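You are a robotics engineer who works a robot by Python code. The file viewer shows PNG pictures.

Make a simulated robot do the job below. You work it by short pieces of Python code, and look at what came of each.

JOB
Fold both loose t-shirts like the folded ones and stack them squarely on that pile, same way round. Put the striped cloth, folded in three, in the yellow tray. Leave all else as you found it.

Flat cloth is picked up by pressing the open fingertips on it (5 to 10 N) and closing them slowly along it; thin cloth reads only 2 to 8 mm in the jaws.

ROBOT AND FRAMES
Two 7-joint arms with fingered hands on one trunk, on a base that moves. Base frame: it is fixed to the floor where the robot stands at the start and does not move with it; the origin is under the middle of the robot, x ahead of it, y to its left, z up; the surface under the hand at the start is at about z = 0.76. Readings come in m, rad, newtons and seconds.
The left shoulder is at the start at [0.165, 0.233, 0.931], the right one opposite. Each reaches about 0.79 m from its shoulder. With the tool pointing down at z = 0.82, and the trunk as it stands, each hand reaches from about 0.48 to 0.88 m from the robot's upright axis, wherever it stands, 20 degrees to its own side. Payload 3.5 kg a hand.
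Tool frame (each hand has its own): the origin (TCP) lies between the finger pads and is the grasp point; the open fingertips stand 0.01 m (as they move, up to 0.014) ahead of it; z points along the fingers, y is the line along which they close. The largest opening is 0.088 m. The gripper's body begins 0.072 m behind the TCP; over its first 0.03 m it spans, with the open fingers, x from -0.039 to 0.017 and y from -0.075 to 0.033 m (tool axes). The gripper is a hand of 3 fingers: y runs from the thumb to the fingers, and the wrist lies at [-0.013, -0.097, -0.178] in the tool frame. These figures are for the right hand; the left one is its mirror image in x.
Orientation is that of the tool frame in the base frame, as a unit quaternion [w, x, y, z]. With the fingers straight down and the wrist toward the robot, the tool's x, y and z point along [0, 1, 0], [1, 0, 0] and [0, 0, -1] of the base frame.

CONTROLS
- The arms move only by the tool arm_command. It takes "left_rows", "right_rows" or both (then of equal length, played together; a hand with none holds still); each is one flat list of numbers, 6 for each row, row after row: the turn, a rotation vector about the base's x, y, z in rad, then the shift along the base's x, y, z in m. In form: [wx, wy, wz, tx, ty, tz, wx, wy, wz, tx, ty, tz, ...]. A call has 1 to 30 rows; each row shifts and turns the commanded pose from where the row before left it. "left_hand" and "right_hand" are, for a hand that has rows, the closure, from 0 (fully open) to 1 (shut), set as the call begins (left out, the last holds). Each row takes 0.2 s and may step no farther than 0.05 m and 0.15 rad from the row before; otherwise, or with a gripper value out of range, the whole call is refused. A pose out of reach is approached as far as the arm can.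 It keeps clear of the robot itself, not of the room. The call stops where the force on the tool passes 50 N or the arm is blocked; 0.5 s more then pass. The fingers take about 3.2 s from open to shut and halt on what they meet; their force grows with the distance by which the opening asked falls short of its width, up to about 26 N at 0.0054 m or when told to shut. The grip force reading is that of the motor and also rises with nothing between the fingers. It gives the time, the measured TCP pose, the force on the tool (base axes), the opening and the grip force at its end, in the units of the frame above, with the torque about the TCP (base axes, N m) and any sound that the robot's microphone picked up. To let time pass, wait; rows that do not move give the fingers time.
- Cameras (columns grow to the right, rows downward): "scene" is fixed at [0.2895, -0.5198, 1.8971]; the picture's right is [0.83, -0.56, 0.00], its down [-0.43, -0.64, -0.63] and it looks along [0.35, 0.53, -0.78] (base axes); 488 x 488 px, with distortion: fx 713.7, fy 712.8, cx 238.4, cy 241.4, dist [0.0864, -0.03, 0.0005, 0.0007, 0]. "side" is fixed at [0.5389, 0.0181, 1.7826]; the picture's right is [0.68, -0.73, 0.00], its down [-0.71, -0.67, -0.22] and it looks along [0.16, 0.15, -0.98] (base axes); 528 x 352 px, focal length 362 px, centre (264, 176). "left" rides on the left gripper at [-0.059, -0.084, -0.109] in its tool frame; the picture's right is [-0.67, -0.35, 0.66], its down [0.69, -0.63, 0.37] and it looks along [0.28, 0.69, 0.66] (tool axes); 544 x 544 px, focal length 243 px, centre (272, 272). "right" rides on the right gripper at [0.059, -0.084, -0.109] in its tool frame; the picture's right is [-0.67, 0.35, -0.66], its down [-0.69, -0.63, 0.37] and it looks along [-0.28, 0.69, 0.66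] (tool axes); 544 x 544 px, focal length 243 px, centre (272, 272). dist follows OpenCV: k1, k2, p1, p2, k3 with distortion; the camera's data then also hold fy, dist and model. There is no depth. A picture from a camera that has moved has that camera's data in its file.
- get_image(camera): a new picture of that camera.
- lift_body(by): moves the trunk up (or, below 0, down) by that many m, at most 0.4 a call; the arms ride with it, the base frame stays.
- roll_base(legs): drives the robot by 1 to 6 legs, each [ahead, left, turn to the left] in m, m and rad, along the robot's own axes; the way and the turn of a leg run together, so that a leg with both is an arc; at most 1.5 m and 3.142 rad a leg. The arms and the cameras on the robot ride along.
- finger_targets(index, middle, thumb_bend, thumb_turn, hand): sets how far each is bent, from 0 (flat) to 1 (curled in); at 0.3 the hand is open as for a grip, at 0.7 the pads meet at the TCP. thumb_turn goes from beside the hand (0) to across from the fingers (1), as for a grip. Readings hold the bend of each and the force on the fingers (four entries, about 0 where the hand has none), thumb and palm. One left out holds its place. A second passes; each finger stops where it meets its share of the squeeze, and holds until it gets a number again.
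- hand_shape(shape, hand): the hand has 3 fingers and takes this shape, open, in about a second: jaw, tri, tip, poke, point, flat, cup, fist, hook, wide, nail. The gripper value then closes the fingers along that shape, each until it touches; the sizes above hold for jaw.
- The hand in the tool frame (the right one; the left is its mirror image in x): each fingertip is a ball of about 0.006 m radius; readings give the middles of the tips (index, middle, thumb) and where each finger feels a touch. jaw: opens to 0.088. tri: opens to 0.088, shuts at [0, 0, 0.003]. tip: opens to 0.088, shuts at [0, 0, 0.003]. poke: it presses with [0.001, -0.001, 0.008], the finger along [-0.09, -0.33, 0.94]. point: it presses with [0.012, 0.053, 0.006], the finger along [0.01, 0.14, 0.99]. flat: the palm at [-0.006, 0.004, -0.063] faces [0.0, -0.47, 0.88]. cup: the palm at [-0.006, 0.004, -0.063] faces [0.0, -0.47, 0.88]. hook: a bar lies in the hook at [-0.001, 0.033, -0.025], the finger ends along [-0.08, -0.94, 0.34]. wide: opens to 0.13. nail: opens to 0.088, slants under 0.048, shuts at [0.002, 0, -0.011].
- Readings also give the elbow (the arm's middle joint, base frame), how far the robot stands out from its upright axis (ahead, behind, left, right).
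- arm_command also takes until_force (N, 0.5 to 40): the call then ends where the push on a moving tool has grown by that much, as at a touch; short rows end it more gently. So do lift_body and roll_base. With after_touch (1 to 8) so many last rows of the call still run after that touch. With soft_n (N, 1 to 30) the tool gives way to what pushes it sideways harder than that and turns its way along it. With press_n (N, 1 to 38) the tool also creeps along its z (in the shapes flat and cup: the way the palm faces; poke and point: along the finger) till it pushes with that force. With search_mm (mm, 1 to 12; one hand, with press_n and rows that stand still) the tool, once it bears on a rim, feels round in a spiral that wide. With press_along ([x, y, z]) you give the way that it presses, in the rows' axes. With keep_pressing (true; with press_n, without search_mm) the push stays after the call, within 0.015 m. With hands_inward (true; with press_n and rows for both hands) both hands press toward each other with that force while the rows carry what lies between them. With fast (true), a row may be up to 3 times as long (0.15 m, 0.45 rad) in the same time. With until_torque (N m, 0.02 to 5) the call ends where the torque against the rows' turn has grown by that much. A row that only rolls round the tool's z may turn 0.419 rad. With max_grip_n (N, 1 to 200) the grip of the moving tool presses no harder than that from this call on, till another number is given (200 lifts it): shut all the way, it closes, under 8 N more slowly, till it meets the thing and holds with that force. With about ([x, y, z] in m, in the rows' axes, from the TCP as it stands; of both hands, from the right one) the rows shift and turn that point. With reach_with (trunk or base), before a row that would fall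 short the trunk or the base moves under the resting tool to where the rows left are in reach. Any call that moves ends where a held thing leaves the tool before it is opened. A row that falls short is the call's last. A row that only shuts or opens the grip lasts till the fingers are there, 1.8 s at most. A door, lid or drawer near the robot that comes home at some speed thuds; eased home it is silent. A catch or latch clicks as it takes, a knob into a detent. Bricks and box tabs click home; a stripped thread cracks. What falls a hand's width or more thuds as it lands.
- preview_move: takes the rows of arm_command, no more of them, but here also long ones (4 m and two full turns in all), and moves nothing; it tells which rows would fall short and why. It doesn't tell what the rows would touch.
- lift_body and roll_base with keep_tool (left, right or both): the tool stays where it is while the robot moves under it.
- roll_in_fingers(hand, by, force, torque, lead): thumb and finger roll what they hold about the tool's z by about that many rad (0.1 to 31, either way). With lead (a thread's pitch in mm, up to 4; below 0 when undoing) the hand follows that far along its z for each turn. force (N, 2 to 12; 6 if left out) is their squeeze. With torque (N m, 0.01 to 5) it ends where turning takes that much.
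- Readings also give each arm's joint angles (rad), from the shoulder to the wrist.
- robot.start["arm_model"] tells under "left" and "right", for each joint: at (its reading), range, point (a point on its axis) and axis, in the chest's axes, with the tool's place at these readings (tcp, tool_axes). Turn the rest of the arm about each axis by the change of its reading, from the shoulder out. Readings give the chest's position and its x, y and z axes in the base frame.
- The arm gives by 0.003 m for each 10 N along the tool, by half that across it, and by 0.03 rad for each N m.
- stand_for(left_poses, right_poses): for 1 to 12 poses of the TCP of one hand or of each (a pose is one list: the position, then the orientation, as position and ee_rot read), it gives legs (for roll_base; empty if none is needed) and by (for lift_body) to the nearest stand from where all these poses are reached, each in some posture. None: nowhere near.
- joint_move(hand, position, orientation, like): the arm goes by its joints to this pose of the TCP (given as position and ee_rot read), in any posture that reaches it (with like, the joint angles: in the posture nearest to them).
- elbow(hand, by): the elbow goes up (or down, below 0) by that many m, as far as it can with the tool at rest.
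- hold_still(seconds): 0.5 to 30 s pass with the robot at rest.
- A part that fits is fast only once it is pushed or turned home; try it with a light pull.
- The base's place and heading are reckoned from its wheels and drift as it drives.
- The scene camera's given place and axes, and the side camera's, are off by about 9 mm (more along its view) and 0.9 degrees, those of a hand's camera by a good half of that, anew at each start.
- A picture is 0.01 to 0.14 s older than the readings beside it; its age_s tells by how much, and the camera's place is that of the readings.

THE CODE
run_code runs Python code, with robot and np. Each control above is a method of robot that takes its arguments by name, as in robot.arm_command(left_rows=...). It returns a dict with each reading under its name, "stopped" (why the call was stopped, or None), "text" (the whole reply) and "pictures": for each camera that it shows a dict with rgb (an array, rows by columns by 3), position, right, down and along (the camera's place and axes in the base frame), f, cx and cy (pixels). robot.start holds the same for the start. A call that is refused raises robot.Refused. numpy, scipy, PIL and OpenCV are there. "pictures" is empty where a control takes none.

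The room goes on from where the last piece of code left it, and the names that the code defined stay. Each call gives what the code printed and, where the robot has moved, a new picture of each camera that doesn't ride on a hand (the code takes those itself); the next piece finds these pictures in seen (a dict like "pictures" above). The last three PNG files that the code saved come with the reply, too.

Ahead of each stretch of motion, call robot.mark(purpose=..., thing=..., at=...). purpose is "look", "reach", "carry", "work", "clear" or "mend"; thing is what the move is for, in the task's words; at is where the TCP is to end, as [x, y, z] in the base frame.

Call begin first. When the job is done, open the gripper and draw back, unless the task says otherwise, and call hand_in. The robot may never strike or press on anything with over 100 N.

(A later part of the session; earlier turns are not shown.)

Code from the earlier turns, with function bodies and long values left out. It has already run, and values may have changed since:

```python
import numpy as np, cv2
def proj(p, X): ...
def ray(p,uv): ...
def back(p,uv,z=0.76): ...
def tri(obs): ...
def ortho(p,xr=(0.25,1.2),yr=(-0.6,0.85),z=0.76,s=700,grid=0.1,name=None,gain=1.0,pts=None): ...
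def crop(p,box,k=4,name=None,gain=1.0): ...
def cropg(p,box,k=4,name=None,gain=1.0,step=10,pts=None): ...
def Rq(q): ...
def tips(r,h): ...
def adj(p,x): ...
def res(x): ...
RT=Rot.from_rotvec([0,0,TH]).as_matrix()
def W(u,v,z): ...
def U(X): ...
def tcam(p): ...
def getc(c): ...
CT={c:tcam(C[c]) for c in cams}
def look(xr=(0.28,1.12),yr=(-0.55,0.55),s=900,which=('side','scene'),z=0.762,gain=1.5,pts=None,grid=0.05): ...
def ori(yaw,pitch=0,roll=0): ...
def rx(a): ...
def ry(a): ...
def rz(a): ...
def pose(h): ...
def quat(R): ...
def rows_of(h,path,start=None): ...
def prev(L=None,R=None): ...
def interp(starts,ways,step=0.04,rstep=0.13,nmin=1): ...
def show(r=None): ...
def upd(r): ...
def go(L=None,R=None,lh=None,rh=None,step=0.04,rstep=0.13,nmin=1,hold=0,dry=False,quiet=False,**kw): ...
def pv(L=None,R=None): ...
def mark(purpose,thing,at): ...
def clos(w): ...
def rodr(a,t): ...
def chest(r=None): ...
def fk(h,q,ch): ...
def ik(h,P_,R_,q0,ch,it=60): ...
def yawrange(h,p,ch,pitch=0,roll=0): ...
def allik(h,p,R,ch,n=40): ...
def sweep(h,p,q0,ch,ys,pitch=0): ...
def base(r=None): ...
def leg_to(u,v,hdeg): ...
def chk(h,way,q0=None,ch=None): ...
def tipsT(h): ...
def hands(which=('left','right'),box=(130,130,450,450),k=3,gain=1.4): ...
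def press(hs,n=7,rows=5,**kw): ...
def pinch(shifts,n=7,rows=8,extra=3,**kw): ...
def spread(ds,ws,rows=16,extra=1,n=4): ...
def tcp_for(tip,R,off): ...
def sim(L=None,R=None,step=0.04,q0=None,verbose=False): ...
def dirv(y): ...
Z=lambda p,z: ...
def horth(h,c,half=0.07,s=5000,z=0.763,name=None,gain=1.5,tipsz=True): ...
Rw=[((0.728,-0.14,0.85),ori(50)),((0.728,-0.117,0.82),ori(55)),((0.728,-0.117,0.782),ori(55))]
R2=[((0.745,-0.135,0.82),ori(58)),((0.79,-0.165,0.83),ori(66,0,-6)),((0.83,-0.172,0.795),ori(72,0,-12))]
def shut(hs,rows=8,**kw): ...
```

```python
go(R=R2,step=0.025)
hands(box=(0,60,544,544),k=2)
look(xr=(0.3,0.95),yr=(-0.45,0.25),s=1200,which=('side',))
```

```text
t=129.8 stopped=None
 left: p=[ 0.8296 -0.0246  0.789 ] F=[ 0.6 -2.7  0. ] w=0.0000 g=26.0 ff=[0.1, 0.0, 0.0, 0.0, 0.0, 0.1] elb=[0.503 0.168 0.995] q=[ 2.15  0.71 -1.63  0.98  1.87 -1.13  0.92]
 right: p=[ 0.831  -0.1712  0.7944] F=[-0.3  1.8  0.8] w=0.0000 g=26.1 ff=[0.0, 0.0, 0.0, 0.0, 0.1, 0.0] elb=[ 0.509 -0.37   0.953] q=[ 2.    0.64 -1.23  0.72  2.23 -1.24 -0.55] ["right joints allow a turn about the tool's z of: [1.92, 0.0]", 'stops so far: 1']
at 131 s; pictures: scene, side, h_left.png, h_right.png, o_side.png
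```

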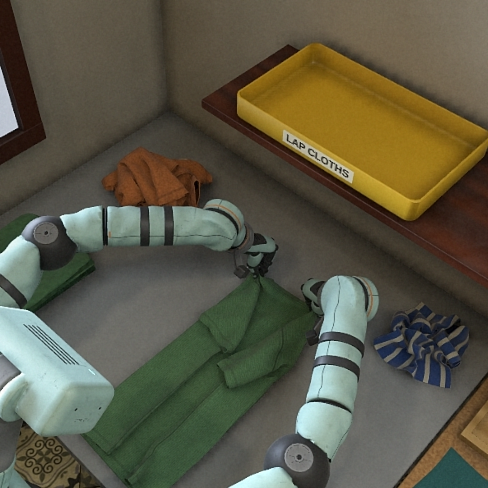

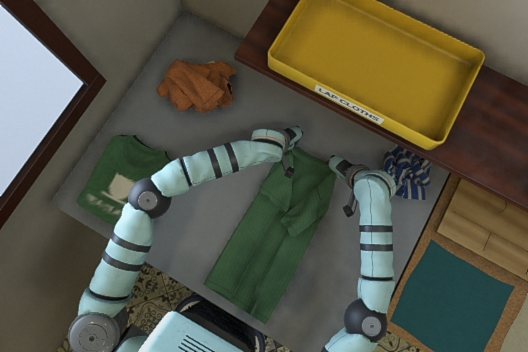

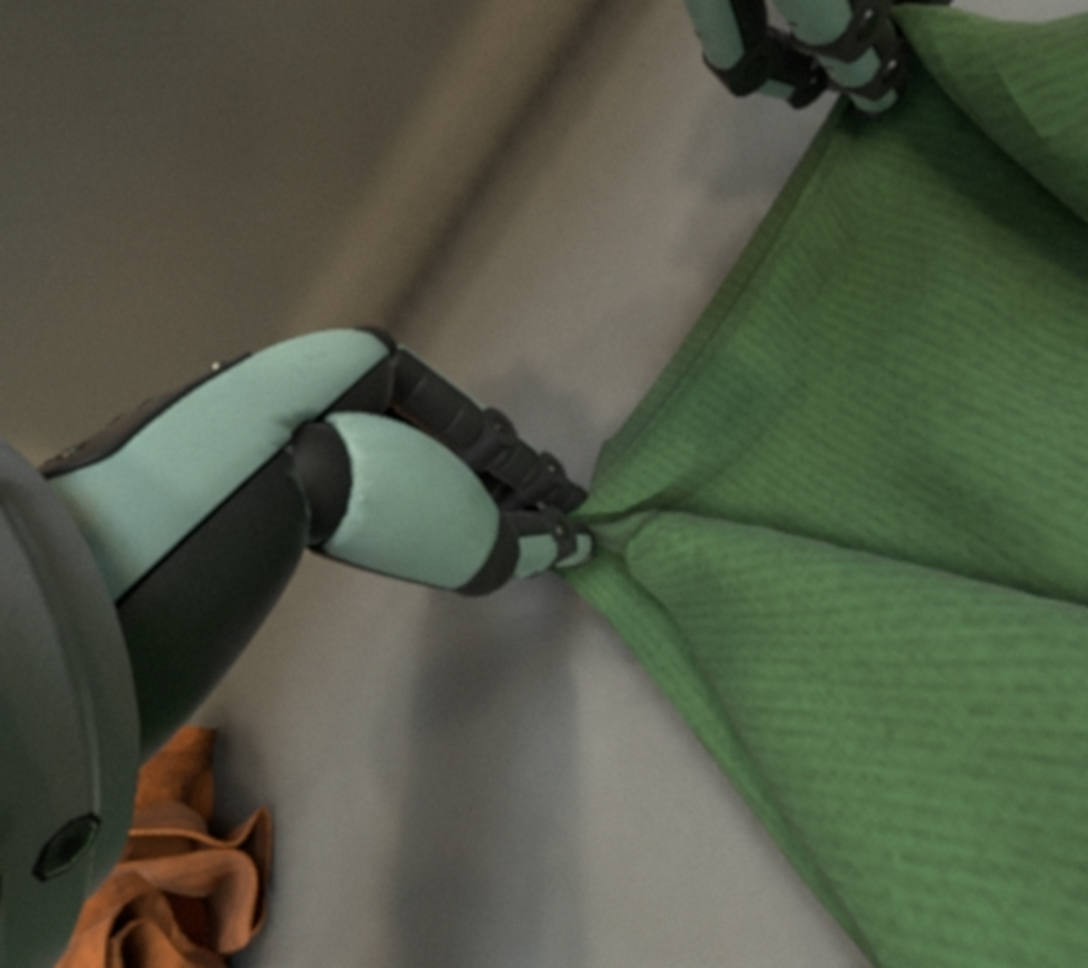

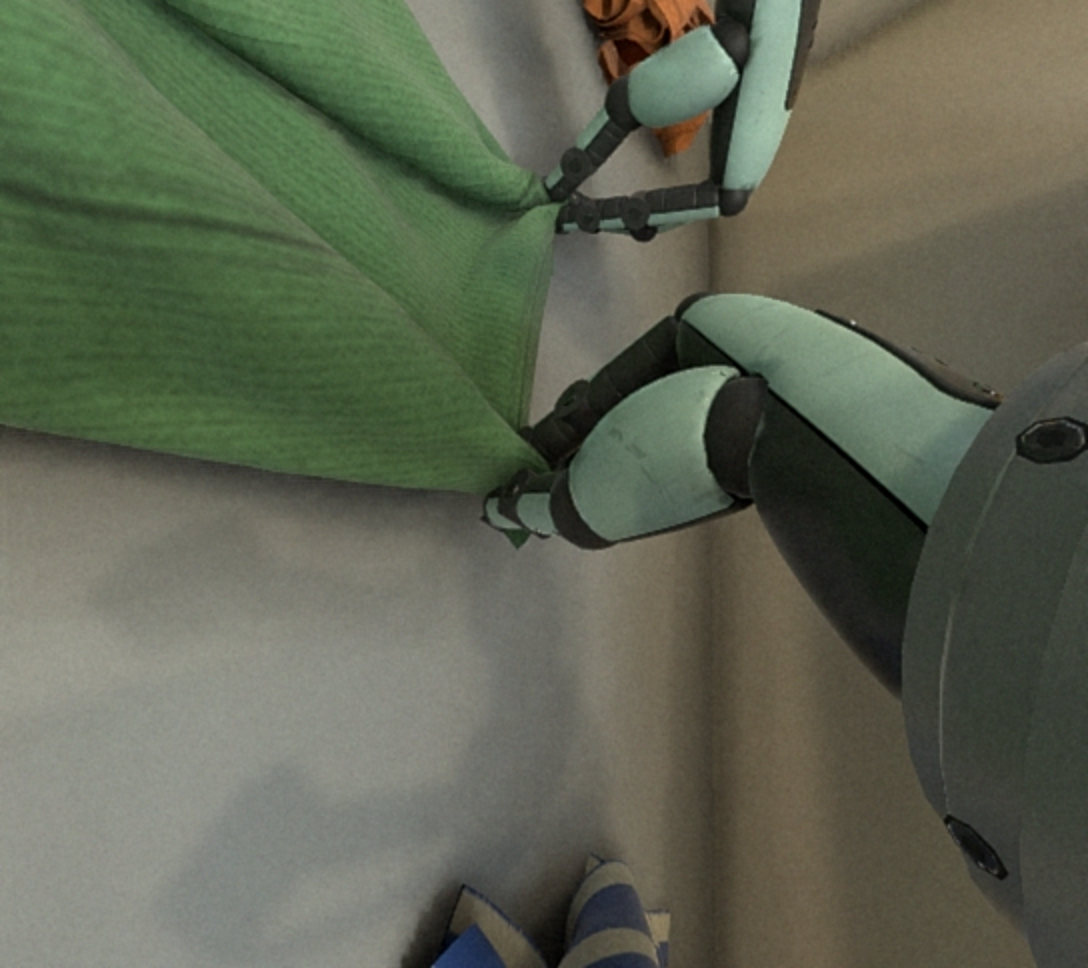

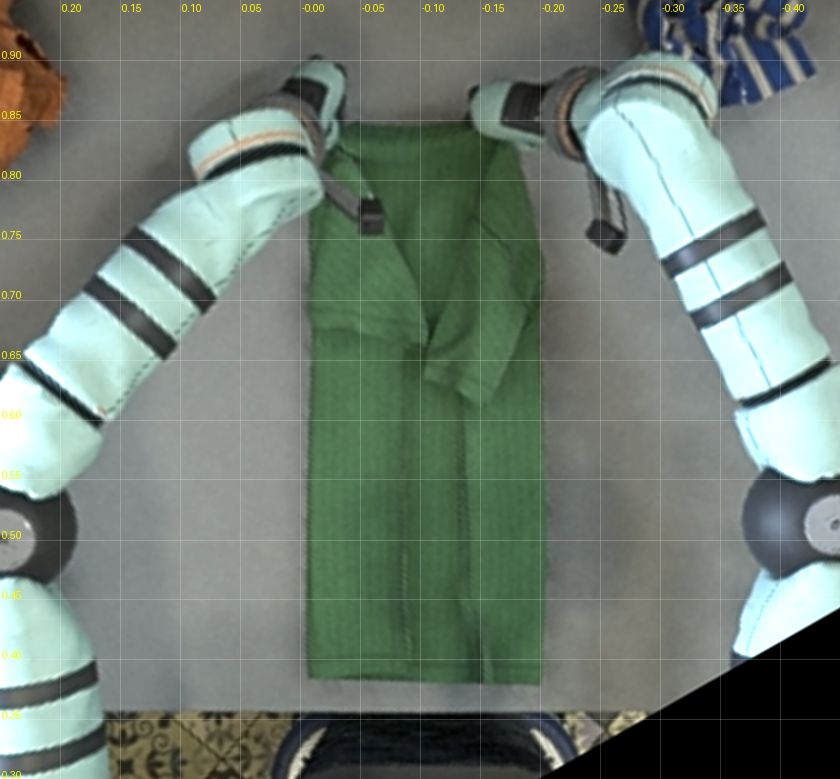

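```python
pl,Rl=pose('left'); pr,Rr=pose('right')
go(L=[((0.832,-0.027,0.778),Rl)],R=[((0.833,-0.17,0.78),ori(72,0,-8))],step=0.02,quiet=True)
mark('clear','green t-shirt',(0.75,0.03,0.88))
pl,Rl=pose('left'); pr,Rr=pose('right')
Lw=[(pl+[0.006,0,0.002],Rl),(pl+[0.0,0.01,0.05],Rl),((0.72,0.07,0.88),ori(-50))]
Rw=[(pr+[0,0,0.002],Rr),(pr+[-0.01,-0.005,0.05],Rr),((0.68,-0.27,0.88),ori(45))]
go(L=Lw,R=Rw,step=[0.0012,0.03,0.04],lh=clos(0.03),rh=clos(0.03))
look(xr=(0.55,0.9),yr=(-0.25,0.05),s=2800,z=0.768,gain=2.0,grid=0.02)
hands(which=('right',),box=(0,0,400,400),k=2)
```

```text
t=137.5 stopped=None
 left: p=[0.7187 0.0704 0.8798] F=[ 0.5 -0.5 -1.1] w=0.0312 g=0.1 ff=[0.0, 0.0, 0.0, 0.1, 0.0, 0.1] elb=[0.431 0.319 1.013] q=[ 2.07  1.27 -1.3   1.5   2.26 -1.27  0.18]
 right: p=[ 0.6769 -0.27    0.8804] F=[-1.4 -1.   0.1] w=0.0301 g=0.0 ff=[0.0, 0.0, 0.1, 0.0, 0.0, 0.0] elb=[ 0.407 -0.546  1.029] q=[ 2.15  1.36 -1.39  1.74  2.14 -1.19  0.43] ["left joints allow a turn about the tool's z of: [1.047, -2.443]", "right joints allow a turn about the tool's z of: [2.269, -1.047]", 'stops so far: 1']
at 137 s; pictures: scene, side, o_side.png, o_scene.png, h_right.png
```

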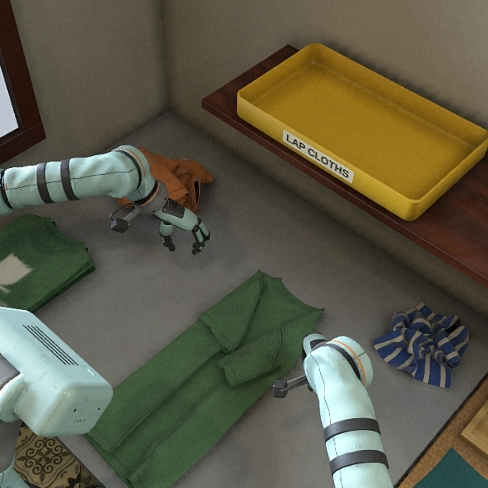

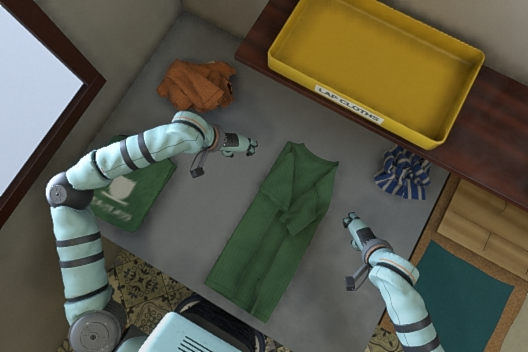

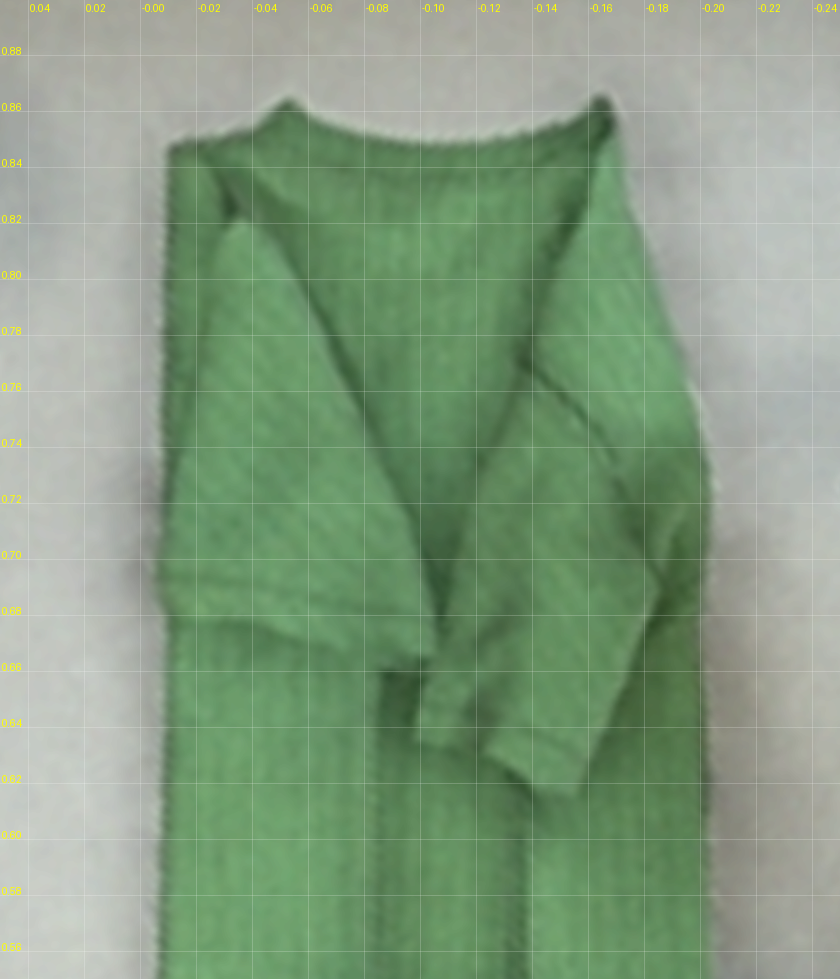

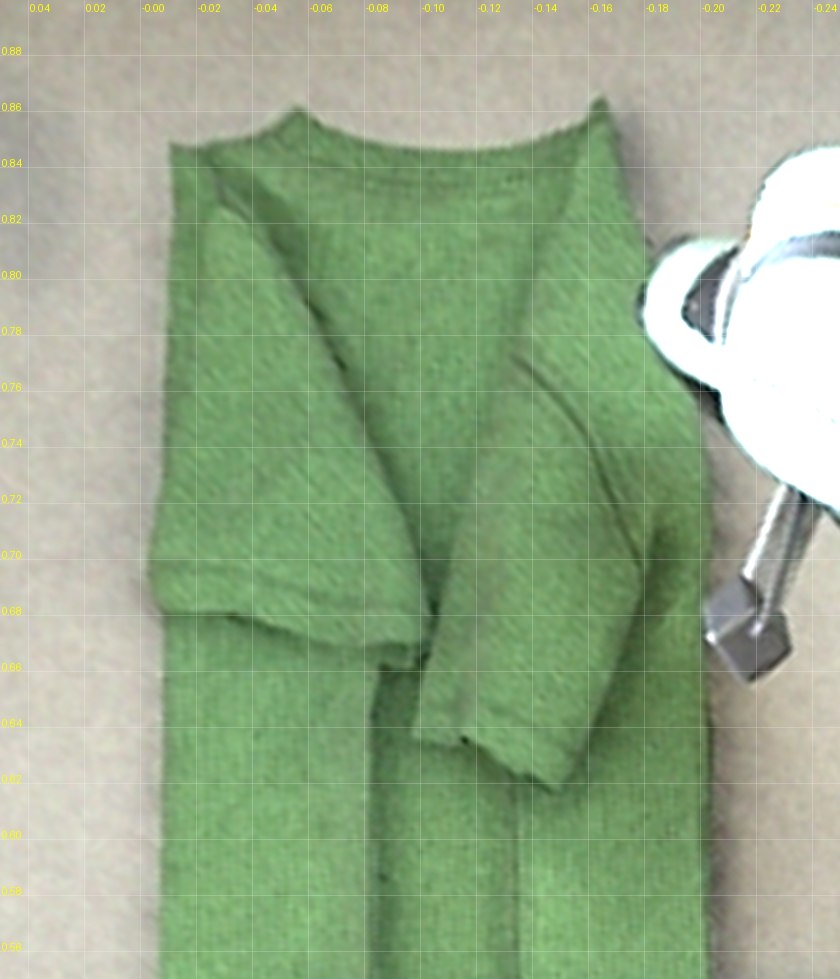

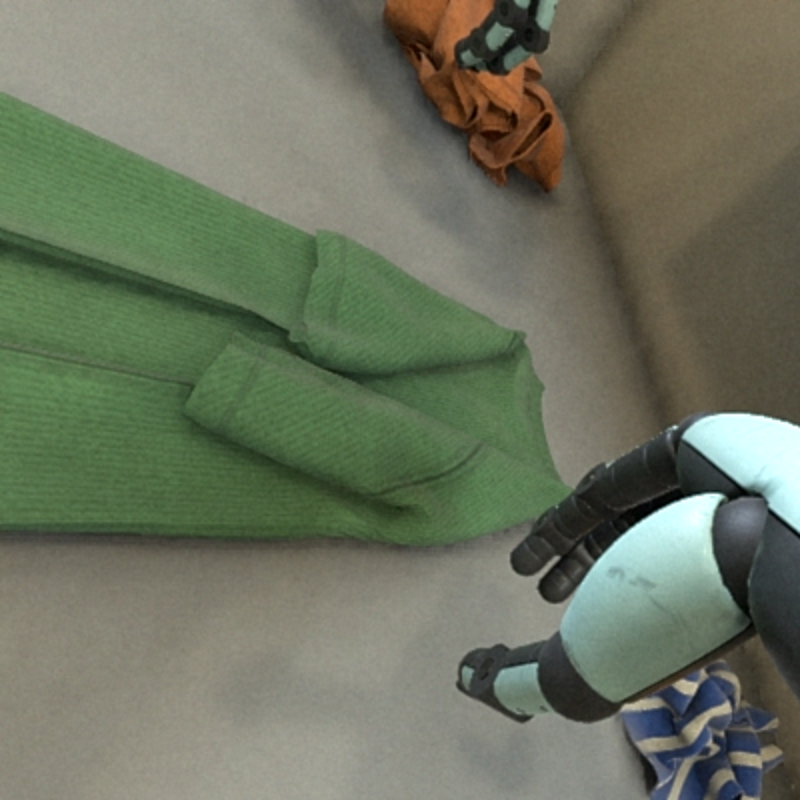

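```python
CT['left']=getc('left'); CT['right']=getc('right')
cropg(CT['right'],(70,100,290,290),5,'c1.png',2.0,10)
cropg(CT['left'],(200,100,480,400),4,'c2.png',2.2,20)
```

```text
at 137 s; pictures: c1.png, c2.png
```

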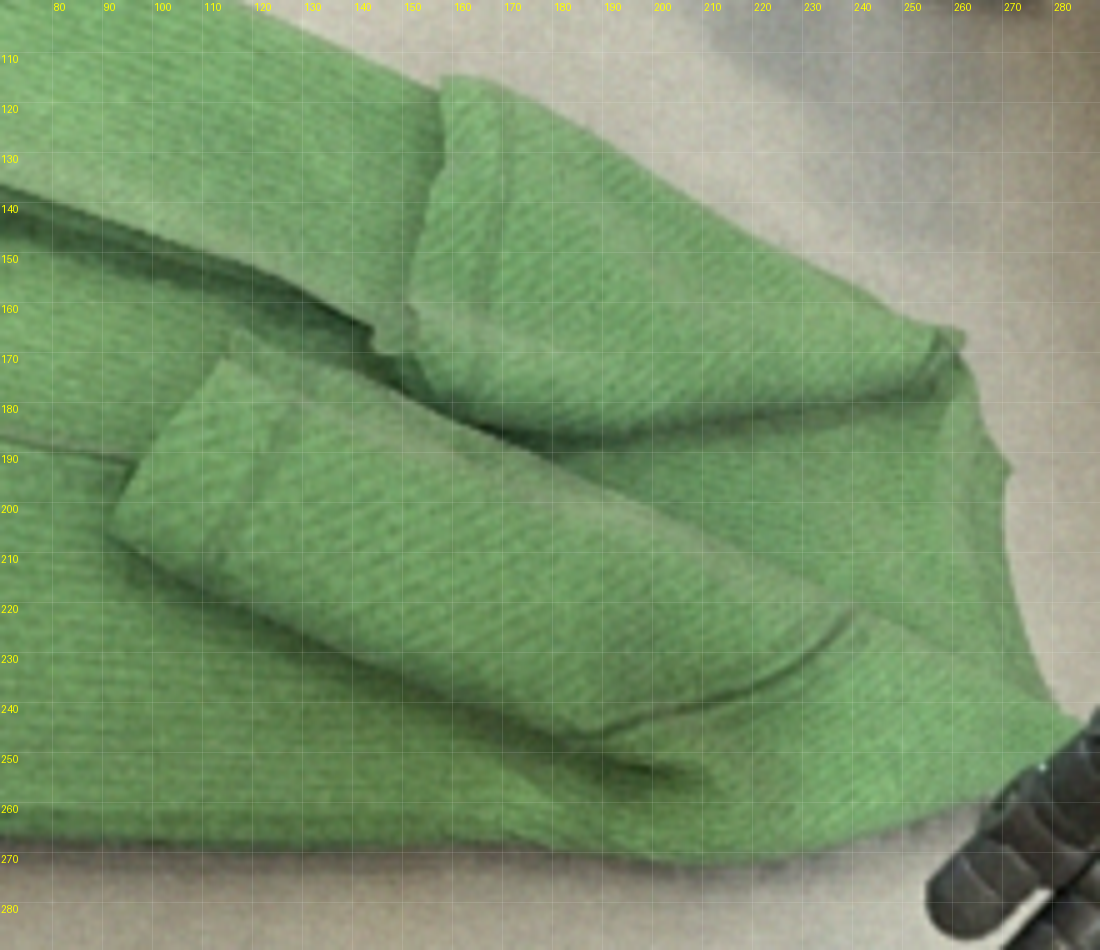

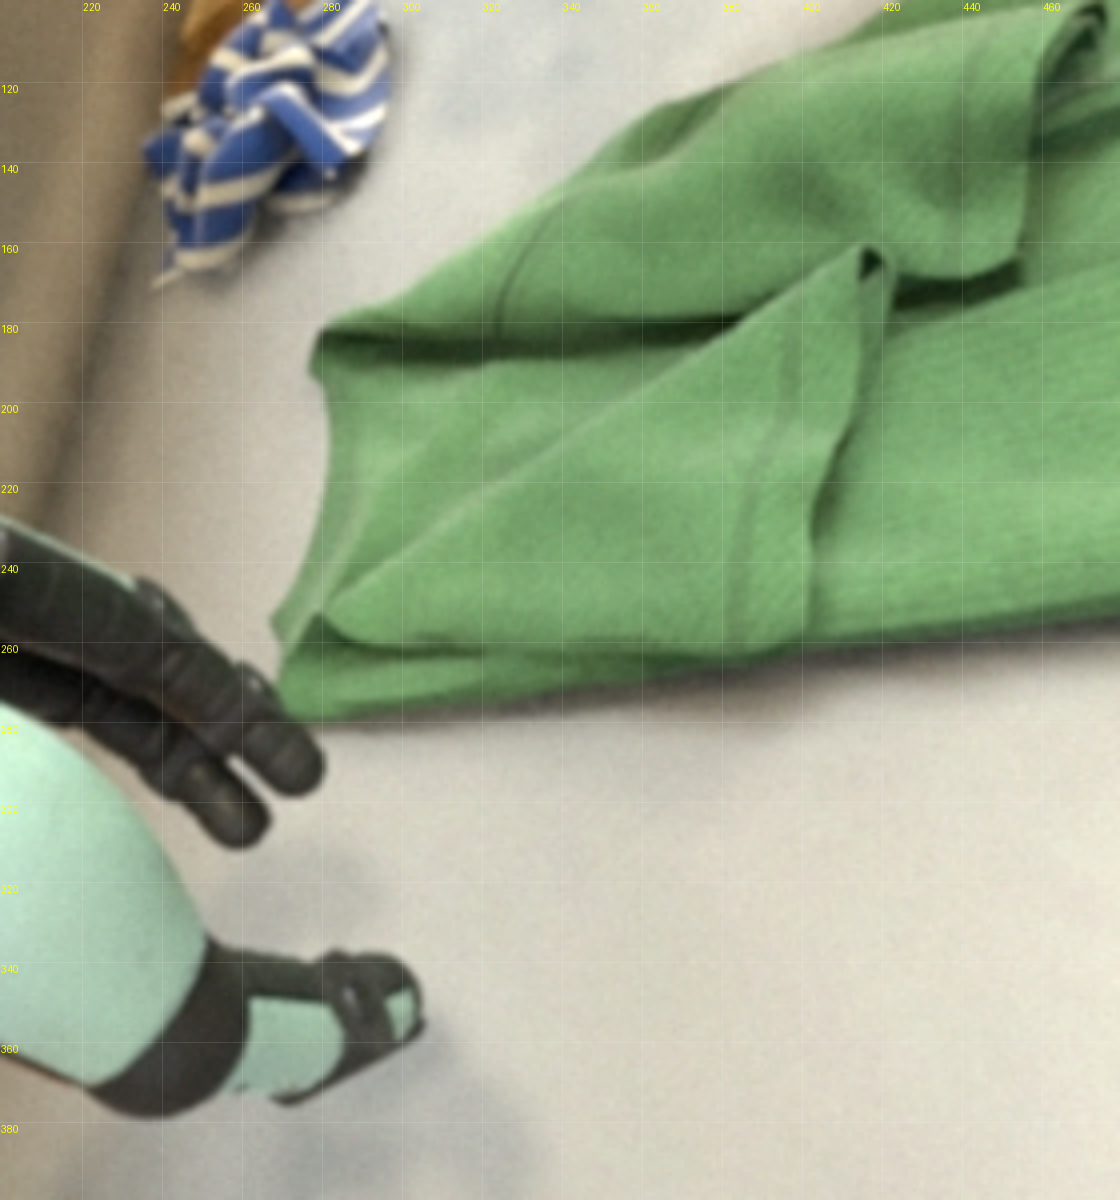

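```python
for n,a,b in [('H',(117,166),(454,164)),('Rfold',(91.5,204),(472,101)),('Ltip',(158,115),(401,258)),('Lfold',(151,160),(415,161)),('G',(239,222),(326,168)),('colL',(272,193),(267,255)),('corner',(262,166),(268,279)),('Lhemline',(170,135),(384,235)),('Rhemline',(123,190),(440,125))]:
    X,r=tri([(CT['right'],a),(CT['left'],b)]); print(n,X,np.round(r,4), proj(CT['side'],X))
```

```text
H [ 0.6359 -0.0994  0.7705] [0.0002 0.0002] [278.863  219.1067]
Rfold [ 0.6157 -0.1542  0.7808] [0.0016 0.0016] [293.0413 235.2754]
Ltip [ 0.6798 -0.0113  0.7748] [0.0007 0.0007] [259.0735 189.6582]
Lfold [ 0.6611 -0.0987  0.7914] [0.0012 0.0012] [283.4564 210.15  ]
G [ 0.7588 -0.1445  0.7874] [0.0017 0.0017] [314.9887 187.9126]
colL [ 0.863  -0.054   0.7626] [0.001 0.001] [303.0827 143.7027]
corner [ 0.8454 -0.0115  0.7699] [0.0002 0.0002] [287.5875 141.0489]
Lhemline [ 0.692  -0.0367  0.7766] [0.0021 0.0021] [269.1337 190.2396]
Rhemline [ 0.6389 -0.1365  0.7851] [0.0029 0.0029] [291.5597 224.4059]
at 137 s; pictures: none, as the robot has not moved
```

```python
Rg=ori(0,8)
Rw=[((0.645,-0.14,0.85),ori(10,8)),((0.643,-0.117,0.815),Rg),((0.643,-0.117,0.778),Rg)]
Ro=[((0.67,-0.135,0.83),ori(0,5)),((0.73,-0.215,0.895),ori(0,0)),((0.745,-0.295,0.865),ori(0,0,10))]
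sim(None,Rw+Ro)
mark('mend','green t-shirt',(0.643,-0.117,0.778))
go(R=Rw,rh=clos(0.026))
print(tipsT('right'))
def nip(shifts,rows=5,extra=3):
    k={}
    for h,d in shifts.items():
        d=RT@np.array([d[0],d[1],d[2] if len(d)>2 else 0.0])/rows
        k[h+'_rows']=[0,0,0,float(d[0]),float(d[1]),float(d[2])]*rows+[0.0]*6*extra; k[h+'_hand']=1.0
    r=upd(robot.arm_command(**k)); show(r); return r
nip({'right':(0.011,0,0)})
hands(which=('right',),box=(100,140,460,500),k=3)
```

```text
right: maxerr 0.000 elbow zmin 1.032 v[-0.53,-0.40] end [ 0.43 -0.52  1.03] wrist zmin 0.94 zmax 1.07 umax 0.65 vmax -0.13 qend [ 2.2   1.26 -1.55  1.6   1.81 -1.19  1.3 ] q4[1.56,2.00]
16 rows: every row is in reach
t=140.2 stopped=None
 left: p=[0.7188 0.0708 0.8794] F=[-0.5 -0.6 -1.2] w=0.0312 g=0.1 ff=[0.0, 0.0, 0.0, 0.0, 0.0, 0.1] elb=[0.43  0.319 1.015] q=[ 2.09  1.27 -1.33  1.5   2.26 -1.26  0.18]
 right: p=[ 0.6455 -0.1175  0.7773] F=[-0.2 -1.1  0.7] w=0.0257 g=0.0 ff=[0.1, 0.0, 0.1, 0.1, 0.0, 0.0] elb=[ 0.483 -0.394  1.054] q=[ 2.36  0.8  -1.78  1.97  1.44 -1.49  2.29] ["right joints allow a turn about the tool's z of: [1.222, -2.793]", 'stops so far: 1']
[[ 0.6634 -0.1121  0.7768]
 [ 0.6645 -0.1263  0.7751]
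 [ 0.6261 -0.1177  0.7724]]
t=142.3 stopped=None
 left: p=[0.7182 0.0707 0.8798] F=[-0.4 -0.5  0.1] w=0.0312 g=0.0 ff=[0.1, 0.1, 0.1, 0.1, 0.0, 0.1] elb=[0.429 0.318 1.016] q=[ 2.09  1.27 -1.33  1.5   2.26 -1.26  0.18]
 right: p=[ 0.6555 -0.1174  0.7775] F=[-0.8 -1.9  2.6] w=0.0000 g=25.6 ff=[0.0, 0.0, 0.0, 0.0, 0.0, 0.0] elb=[ 0.484 -0.392  1.051] q=[ 2.35  0.79 -1.78  1.93  1.44 -1.48  2.26] ["right joints allow a turn about the tool's z of: [1.222, -2.793]", 'stops so far: 1']
at 142 s; pictures: scene, side, h_right.png
```

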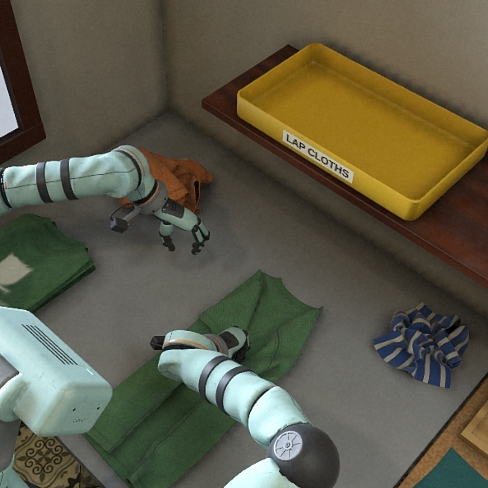

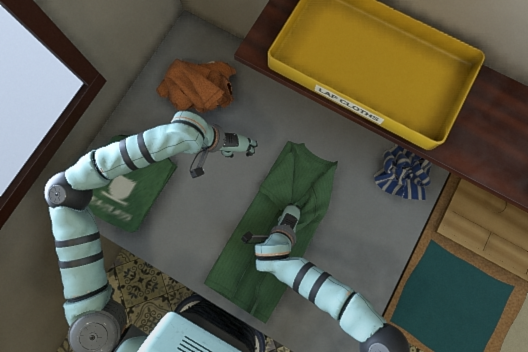

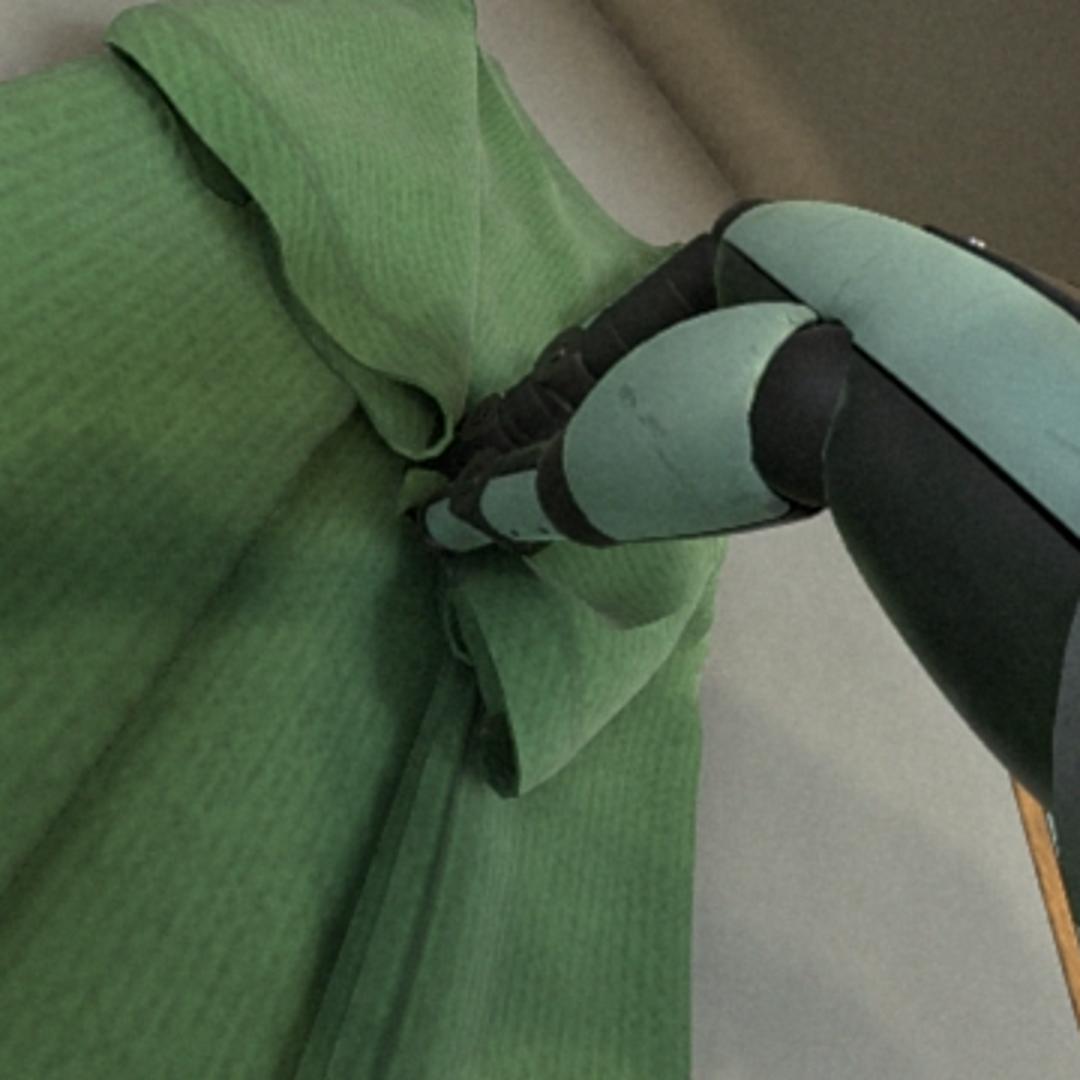

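```python
go(R=[((0.665,-0.13,0.82),ori(0,5))],step=0.02)
hands(box=(0,60,500,540),k=2)
```

```text
t=143.7 stopped=None
 left: p=[0.7183 0.0707 0.8797] F=[-0.5 -0.6  0.1] w=0.0312 g=0.0 ff=[0.0, 0.0, 0.0, 0.0, 0.0, 0.0] elb=[0.429 0.318 1.016] q=[ 2.09  1.27 -1.33  1.5   2.26 -1.26  0.18]
 right: p=[ 0.6652 -0.1297  0.8197] F=[-0.8  0.2 -0.2] w=0.0000 g=25.5 ff=[0.1, 0.1, 0.1, 0.0, 0.0, 0.0] elb=[ 0.471 -0.411  1.068] q=[ 2.4   0.87 -1.72  1.88  1.59 -1.45  2.07] ["right joints allow a turn about the tool's z of: [1.396, -2.443]", 'stops so far: 1']
at 144 s; pictures: scene, side, h_left.png, h_right.png
```

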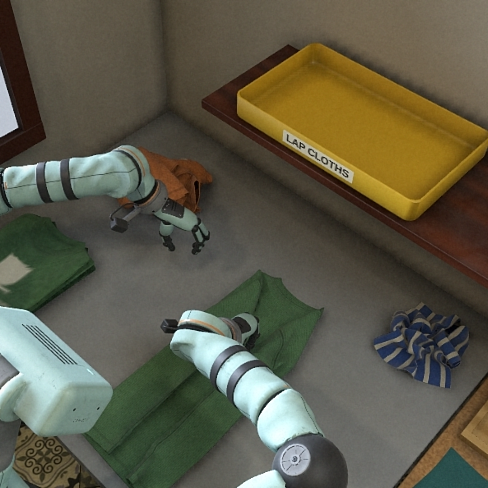

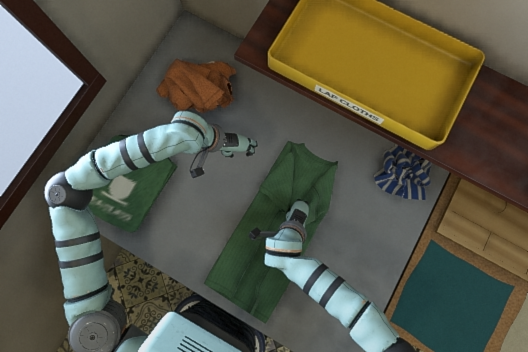

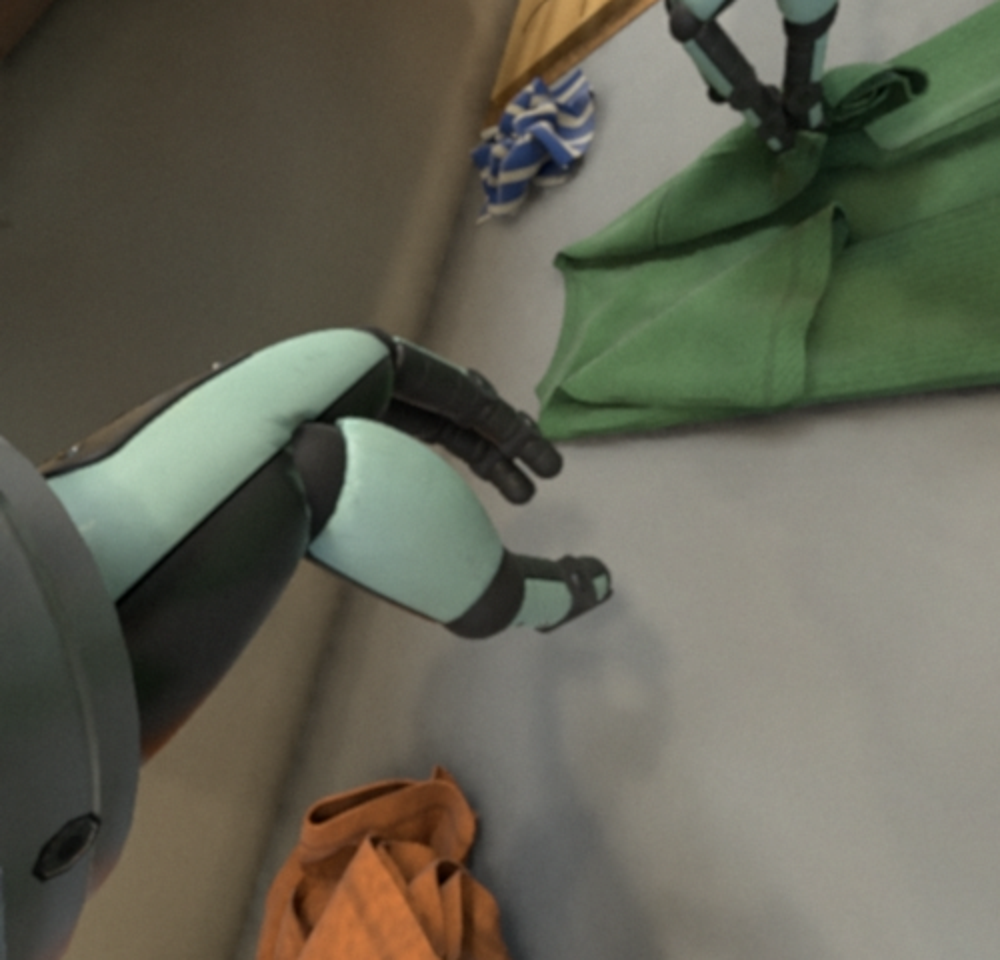

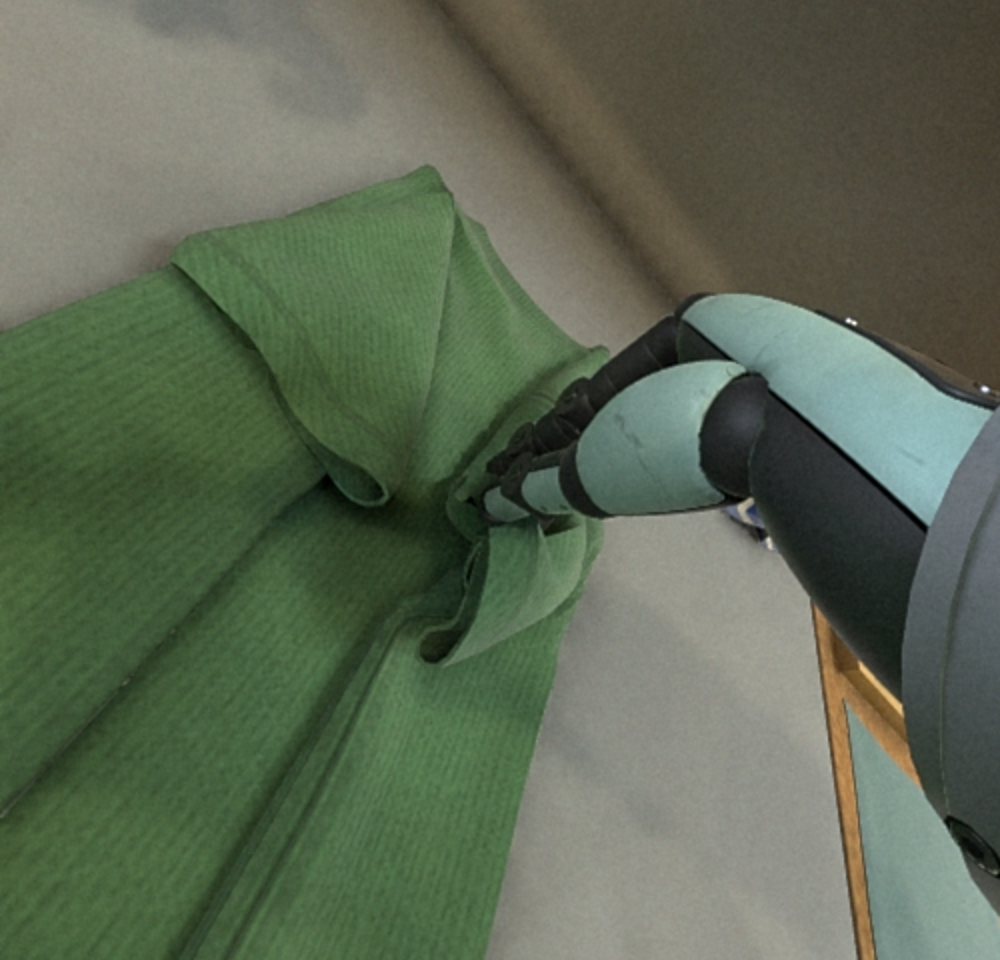

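```python
go(R=[((0.73,-0.205,0.885),ori(0,0)),((0.75,-0.275,0.875),ori(0,0,10))],step=0.03)
hands(box=(0,0,544,544),k=2)
look(xr=(0.3,0.95),yr=(-0.45,0.25),s=1200,which=('side',))
```

```text
t=146.2 stopped=None
 left: p=[0.7183 0.0701 0.8798] F=[-0.1  0.1 -0.5] w=0.0312 g=0.1 ff=[0.0, 0.0, 0.1, 0.1, 0.1, 0.1] elb=[0.429 0.318 1.016] q=[ 2.09  1.27 -1.33  1.5   2.26 -1.26  0.18]
 right: p=[ 0.7493 -0.2749  0.8746] F=[-1.7  0.1  1.2] w=0.0000 g=26.0 ff=[0.0, 0.0, 0.0, 0.0, 0.1, 0.0] elb=[ 0.433 -0.512  1.039] q=[ 2.23  1.22 -1.54  1.59  1.81 -1.23  1.35] ["right joints allow a turn about the tool's z of: [1.745, -1.745]", 'stops so far: 1']
at 146 s; pictures: scene, side, h_left.png, h_right.png, o_side.png
```

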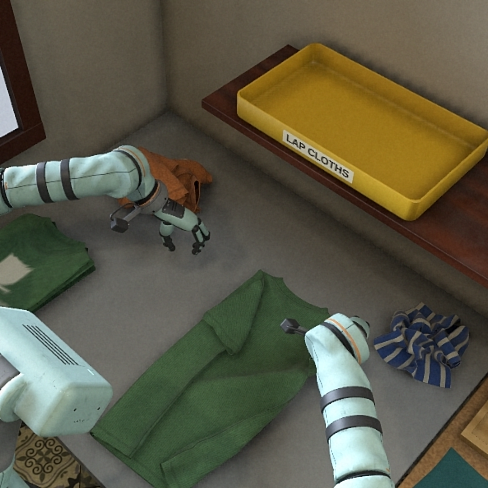

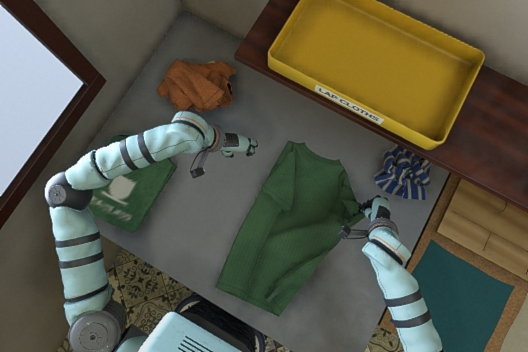

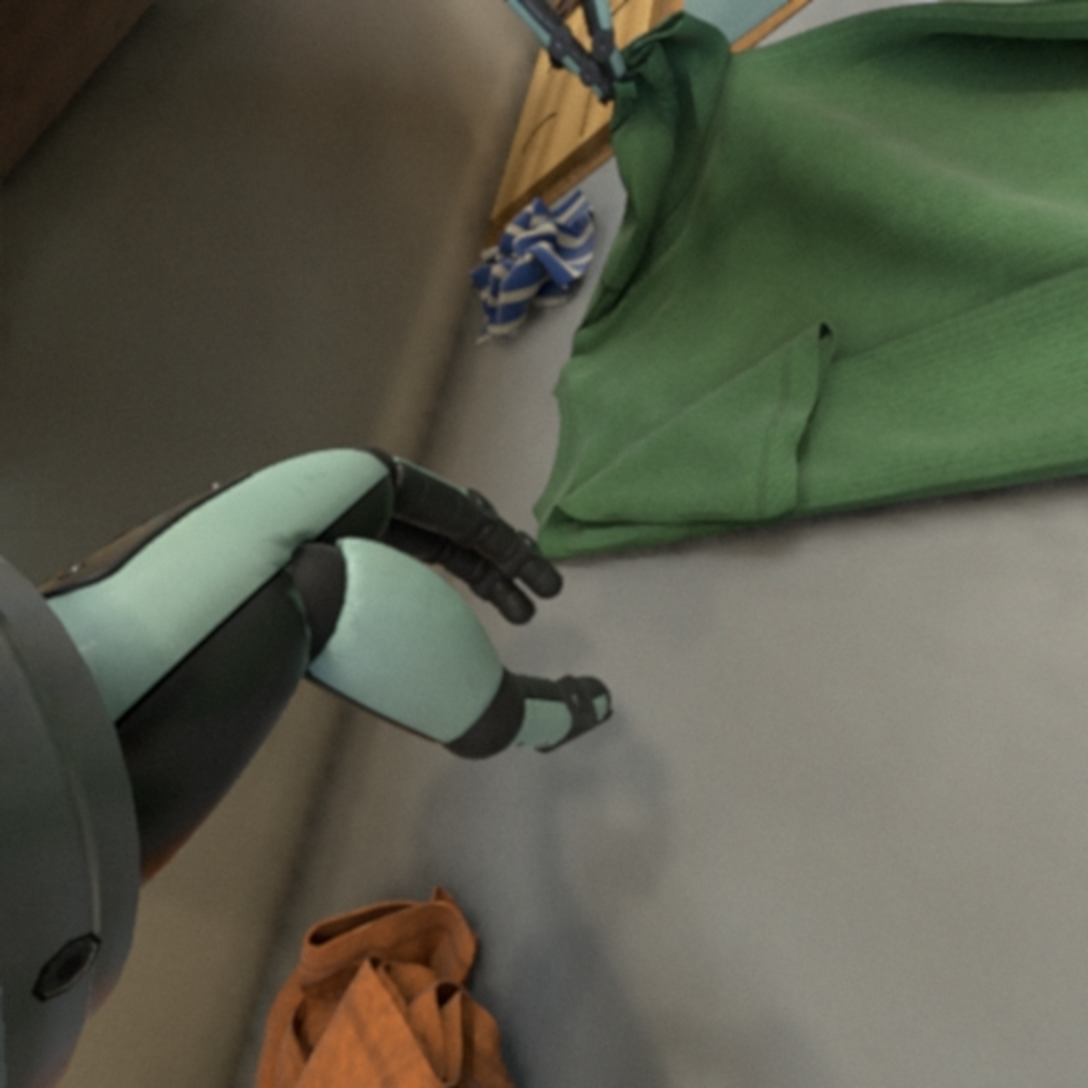

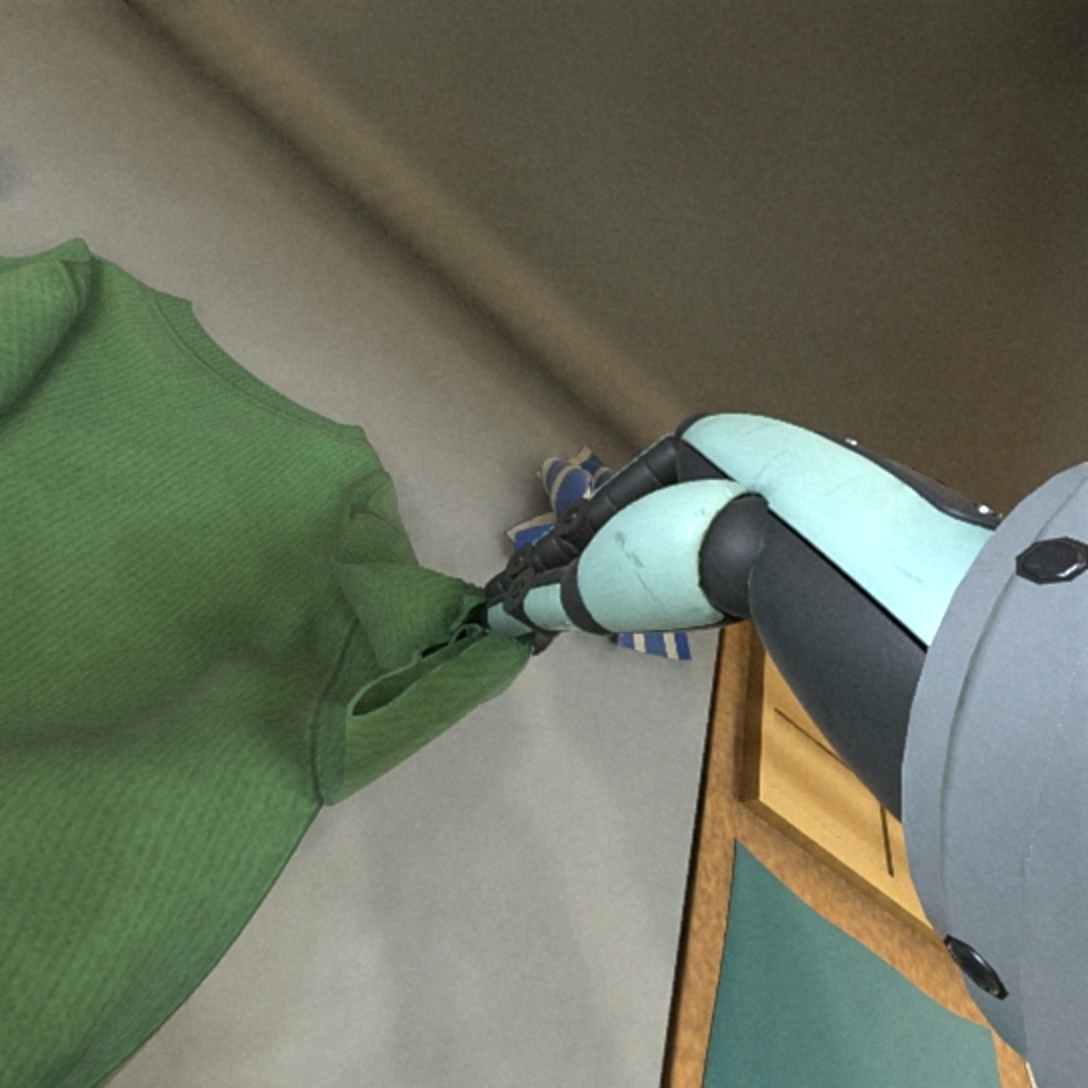

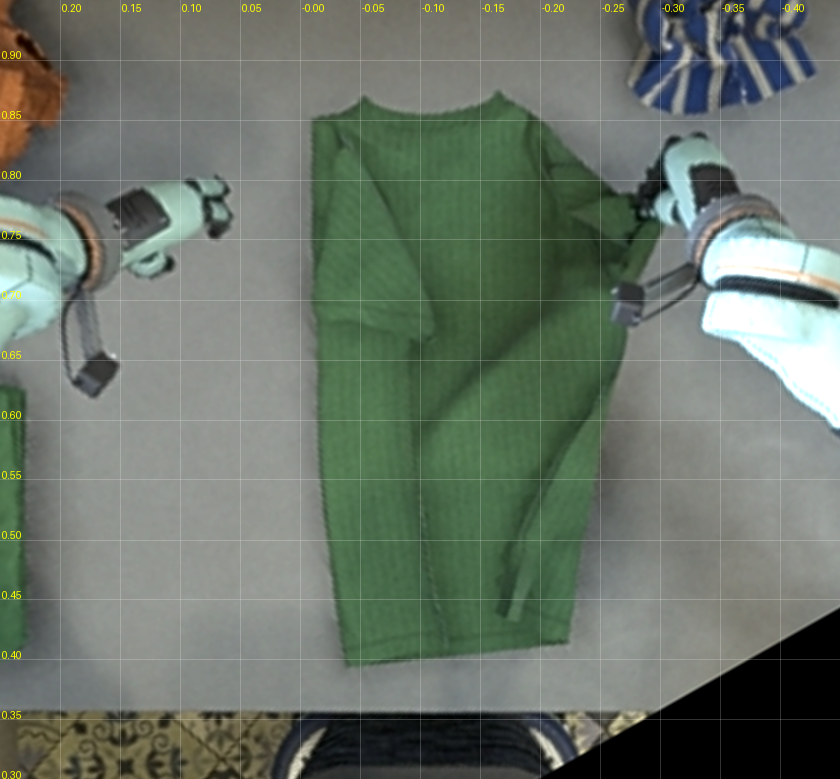

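```python
Rw=[((0.725,-0.305,0.835),ori(0,0,25)),((0.715,-0.325,0.80),ori(0,0,35))]
sim(None,Rw)
go(R=Rw,step=0.025,quiet=True)
mark('clear','green t-shirt',(0.68,-0.38,0.86))
Rw=[((0.715,-0.332,0.797),ori(0,0,33)),((0.71,-0.385,0.795),ori(5,0,20)),((0.67,-0.39,0.87),ori(40,0,0))]
go(R=Rw,step=[0.002,0.015,0.04],rh=clos(0.03))
hands(which=('right',),box=(0,0,544,544),k=2)
look(xr=(0.3,0.95),yr=(-0.45,0.25),s=1200)
```

```text
right: maxerr 0.000 elbow zmin 0.984 v[-0.58,-0.53] end [ 0.38 -0.58  0.98] wrist zmin 0.94 zmax 1.03 umax 0.64 vmax -0.34 qend [ 1.85  1.5  -1.45  1.75  1.89 -0.62  1.02] q4[1.64,1.75]
5 rows: every row is in reach
t=151.0 stopped=None
 left: p=[0.7183 0.0697 0.8798] F=[-0.1  0.4  0.3] w=0.0312 g=0.0 ff=[0.0, 0.0, 0.0, 0.0, 0.0, 0.0] elb=[0.43  0.318 1.015] q=[ 2.09  1.27 -1.33  1.5   2.27 -1.26  0.18]
 right: p=[ 0.67   -0.3901  0.8693] F=[-0.8 -0.1  0.2] w=0.0301 g=0.1 ff=[0.0, 0.1, 0.1, 0.0, 0.0, 0.1] elb=[ 0.346 -0.595  1.013] q=[ 2.    1.62 -1.31  1.74  2.24 -1.21  0.21] ["right joints allow a turn about the tool's z of: [2.443, -0.873]", 'stops so far: 1']
at 151 s; pictures: scene, side, h_right.png, o_side.png, o_scene.png
```

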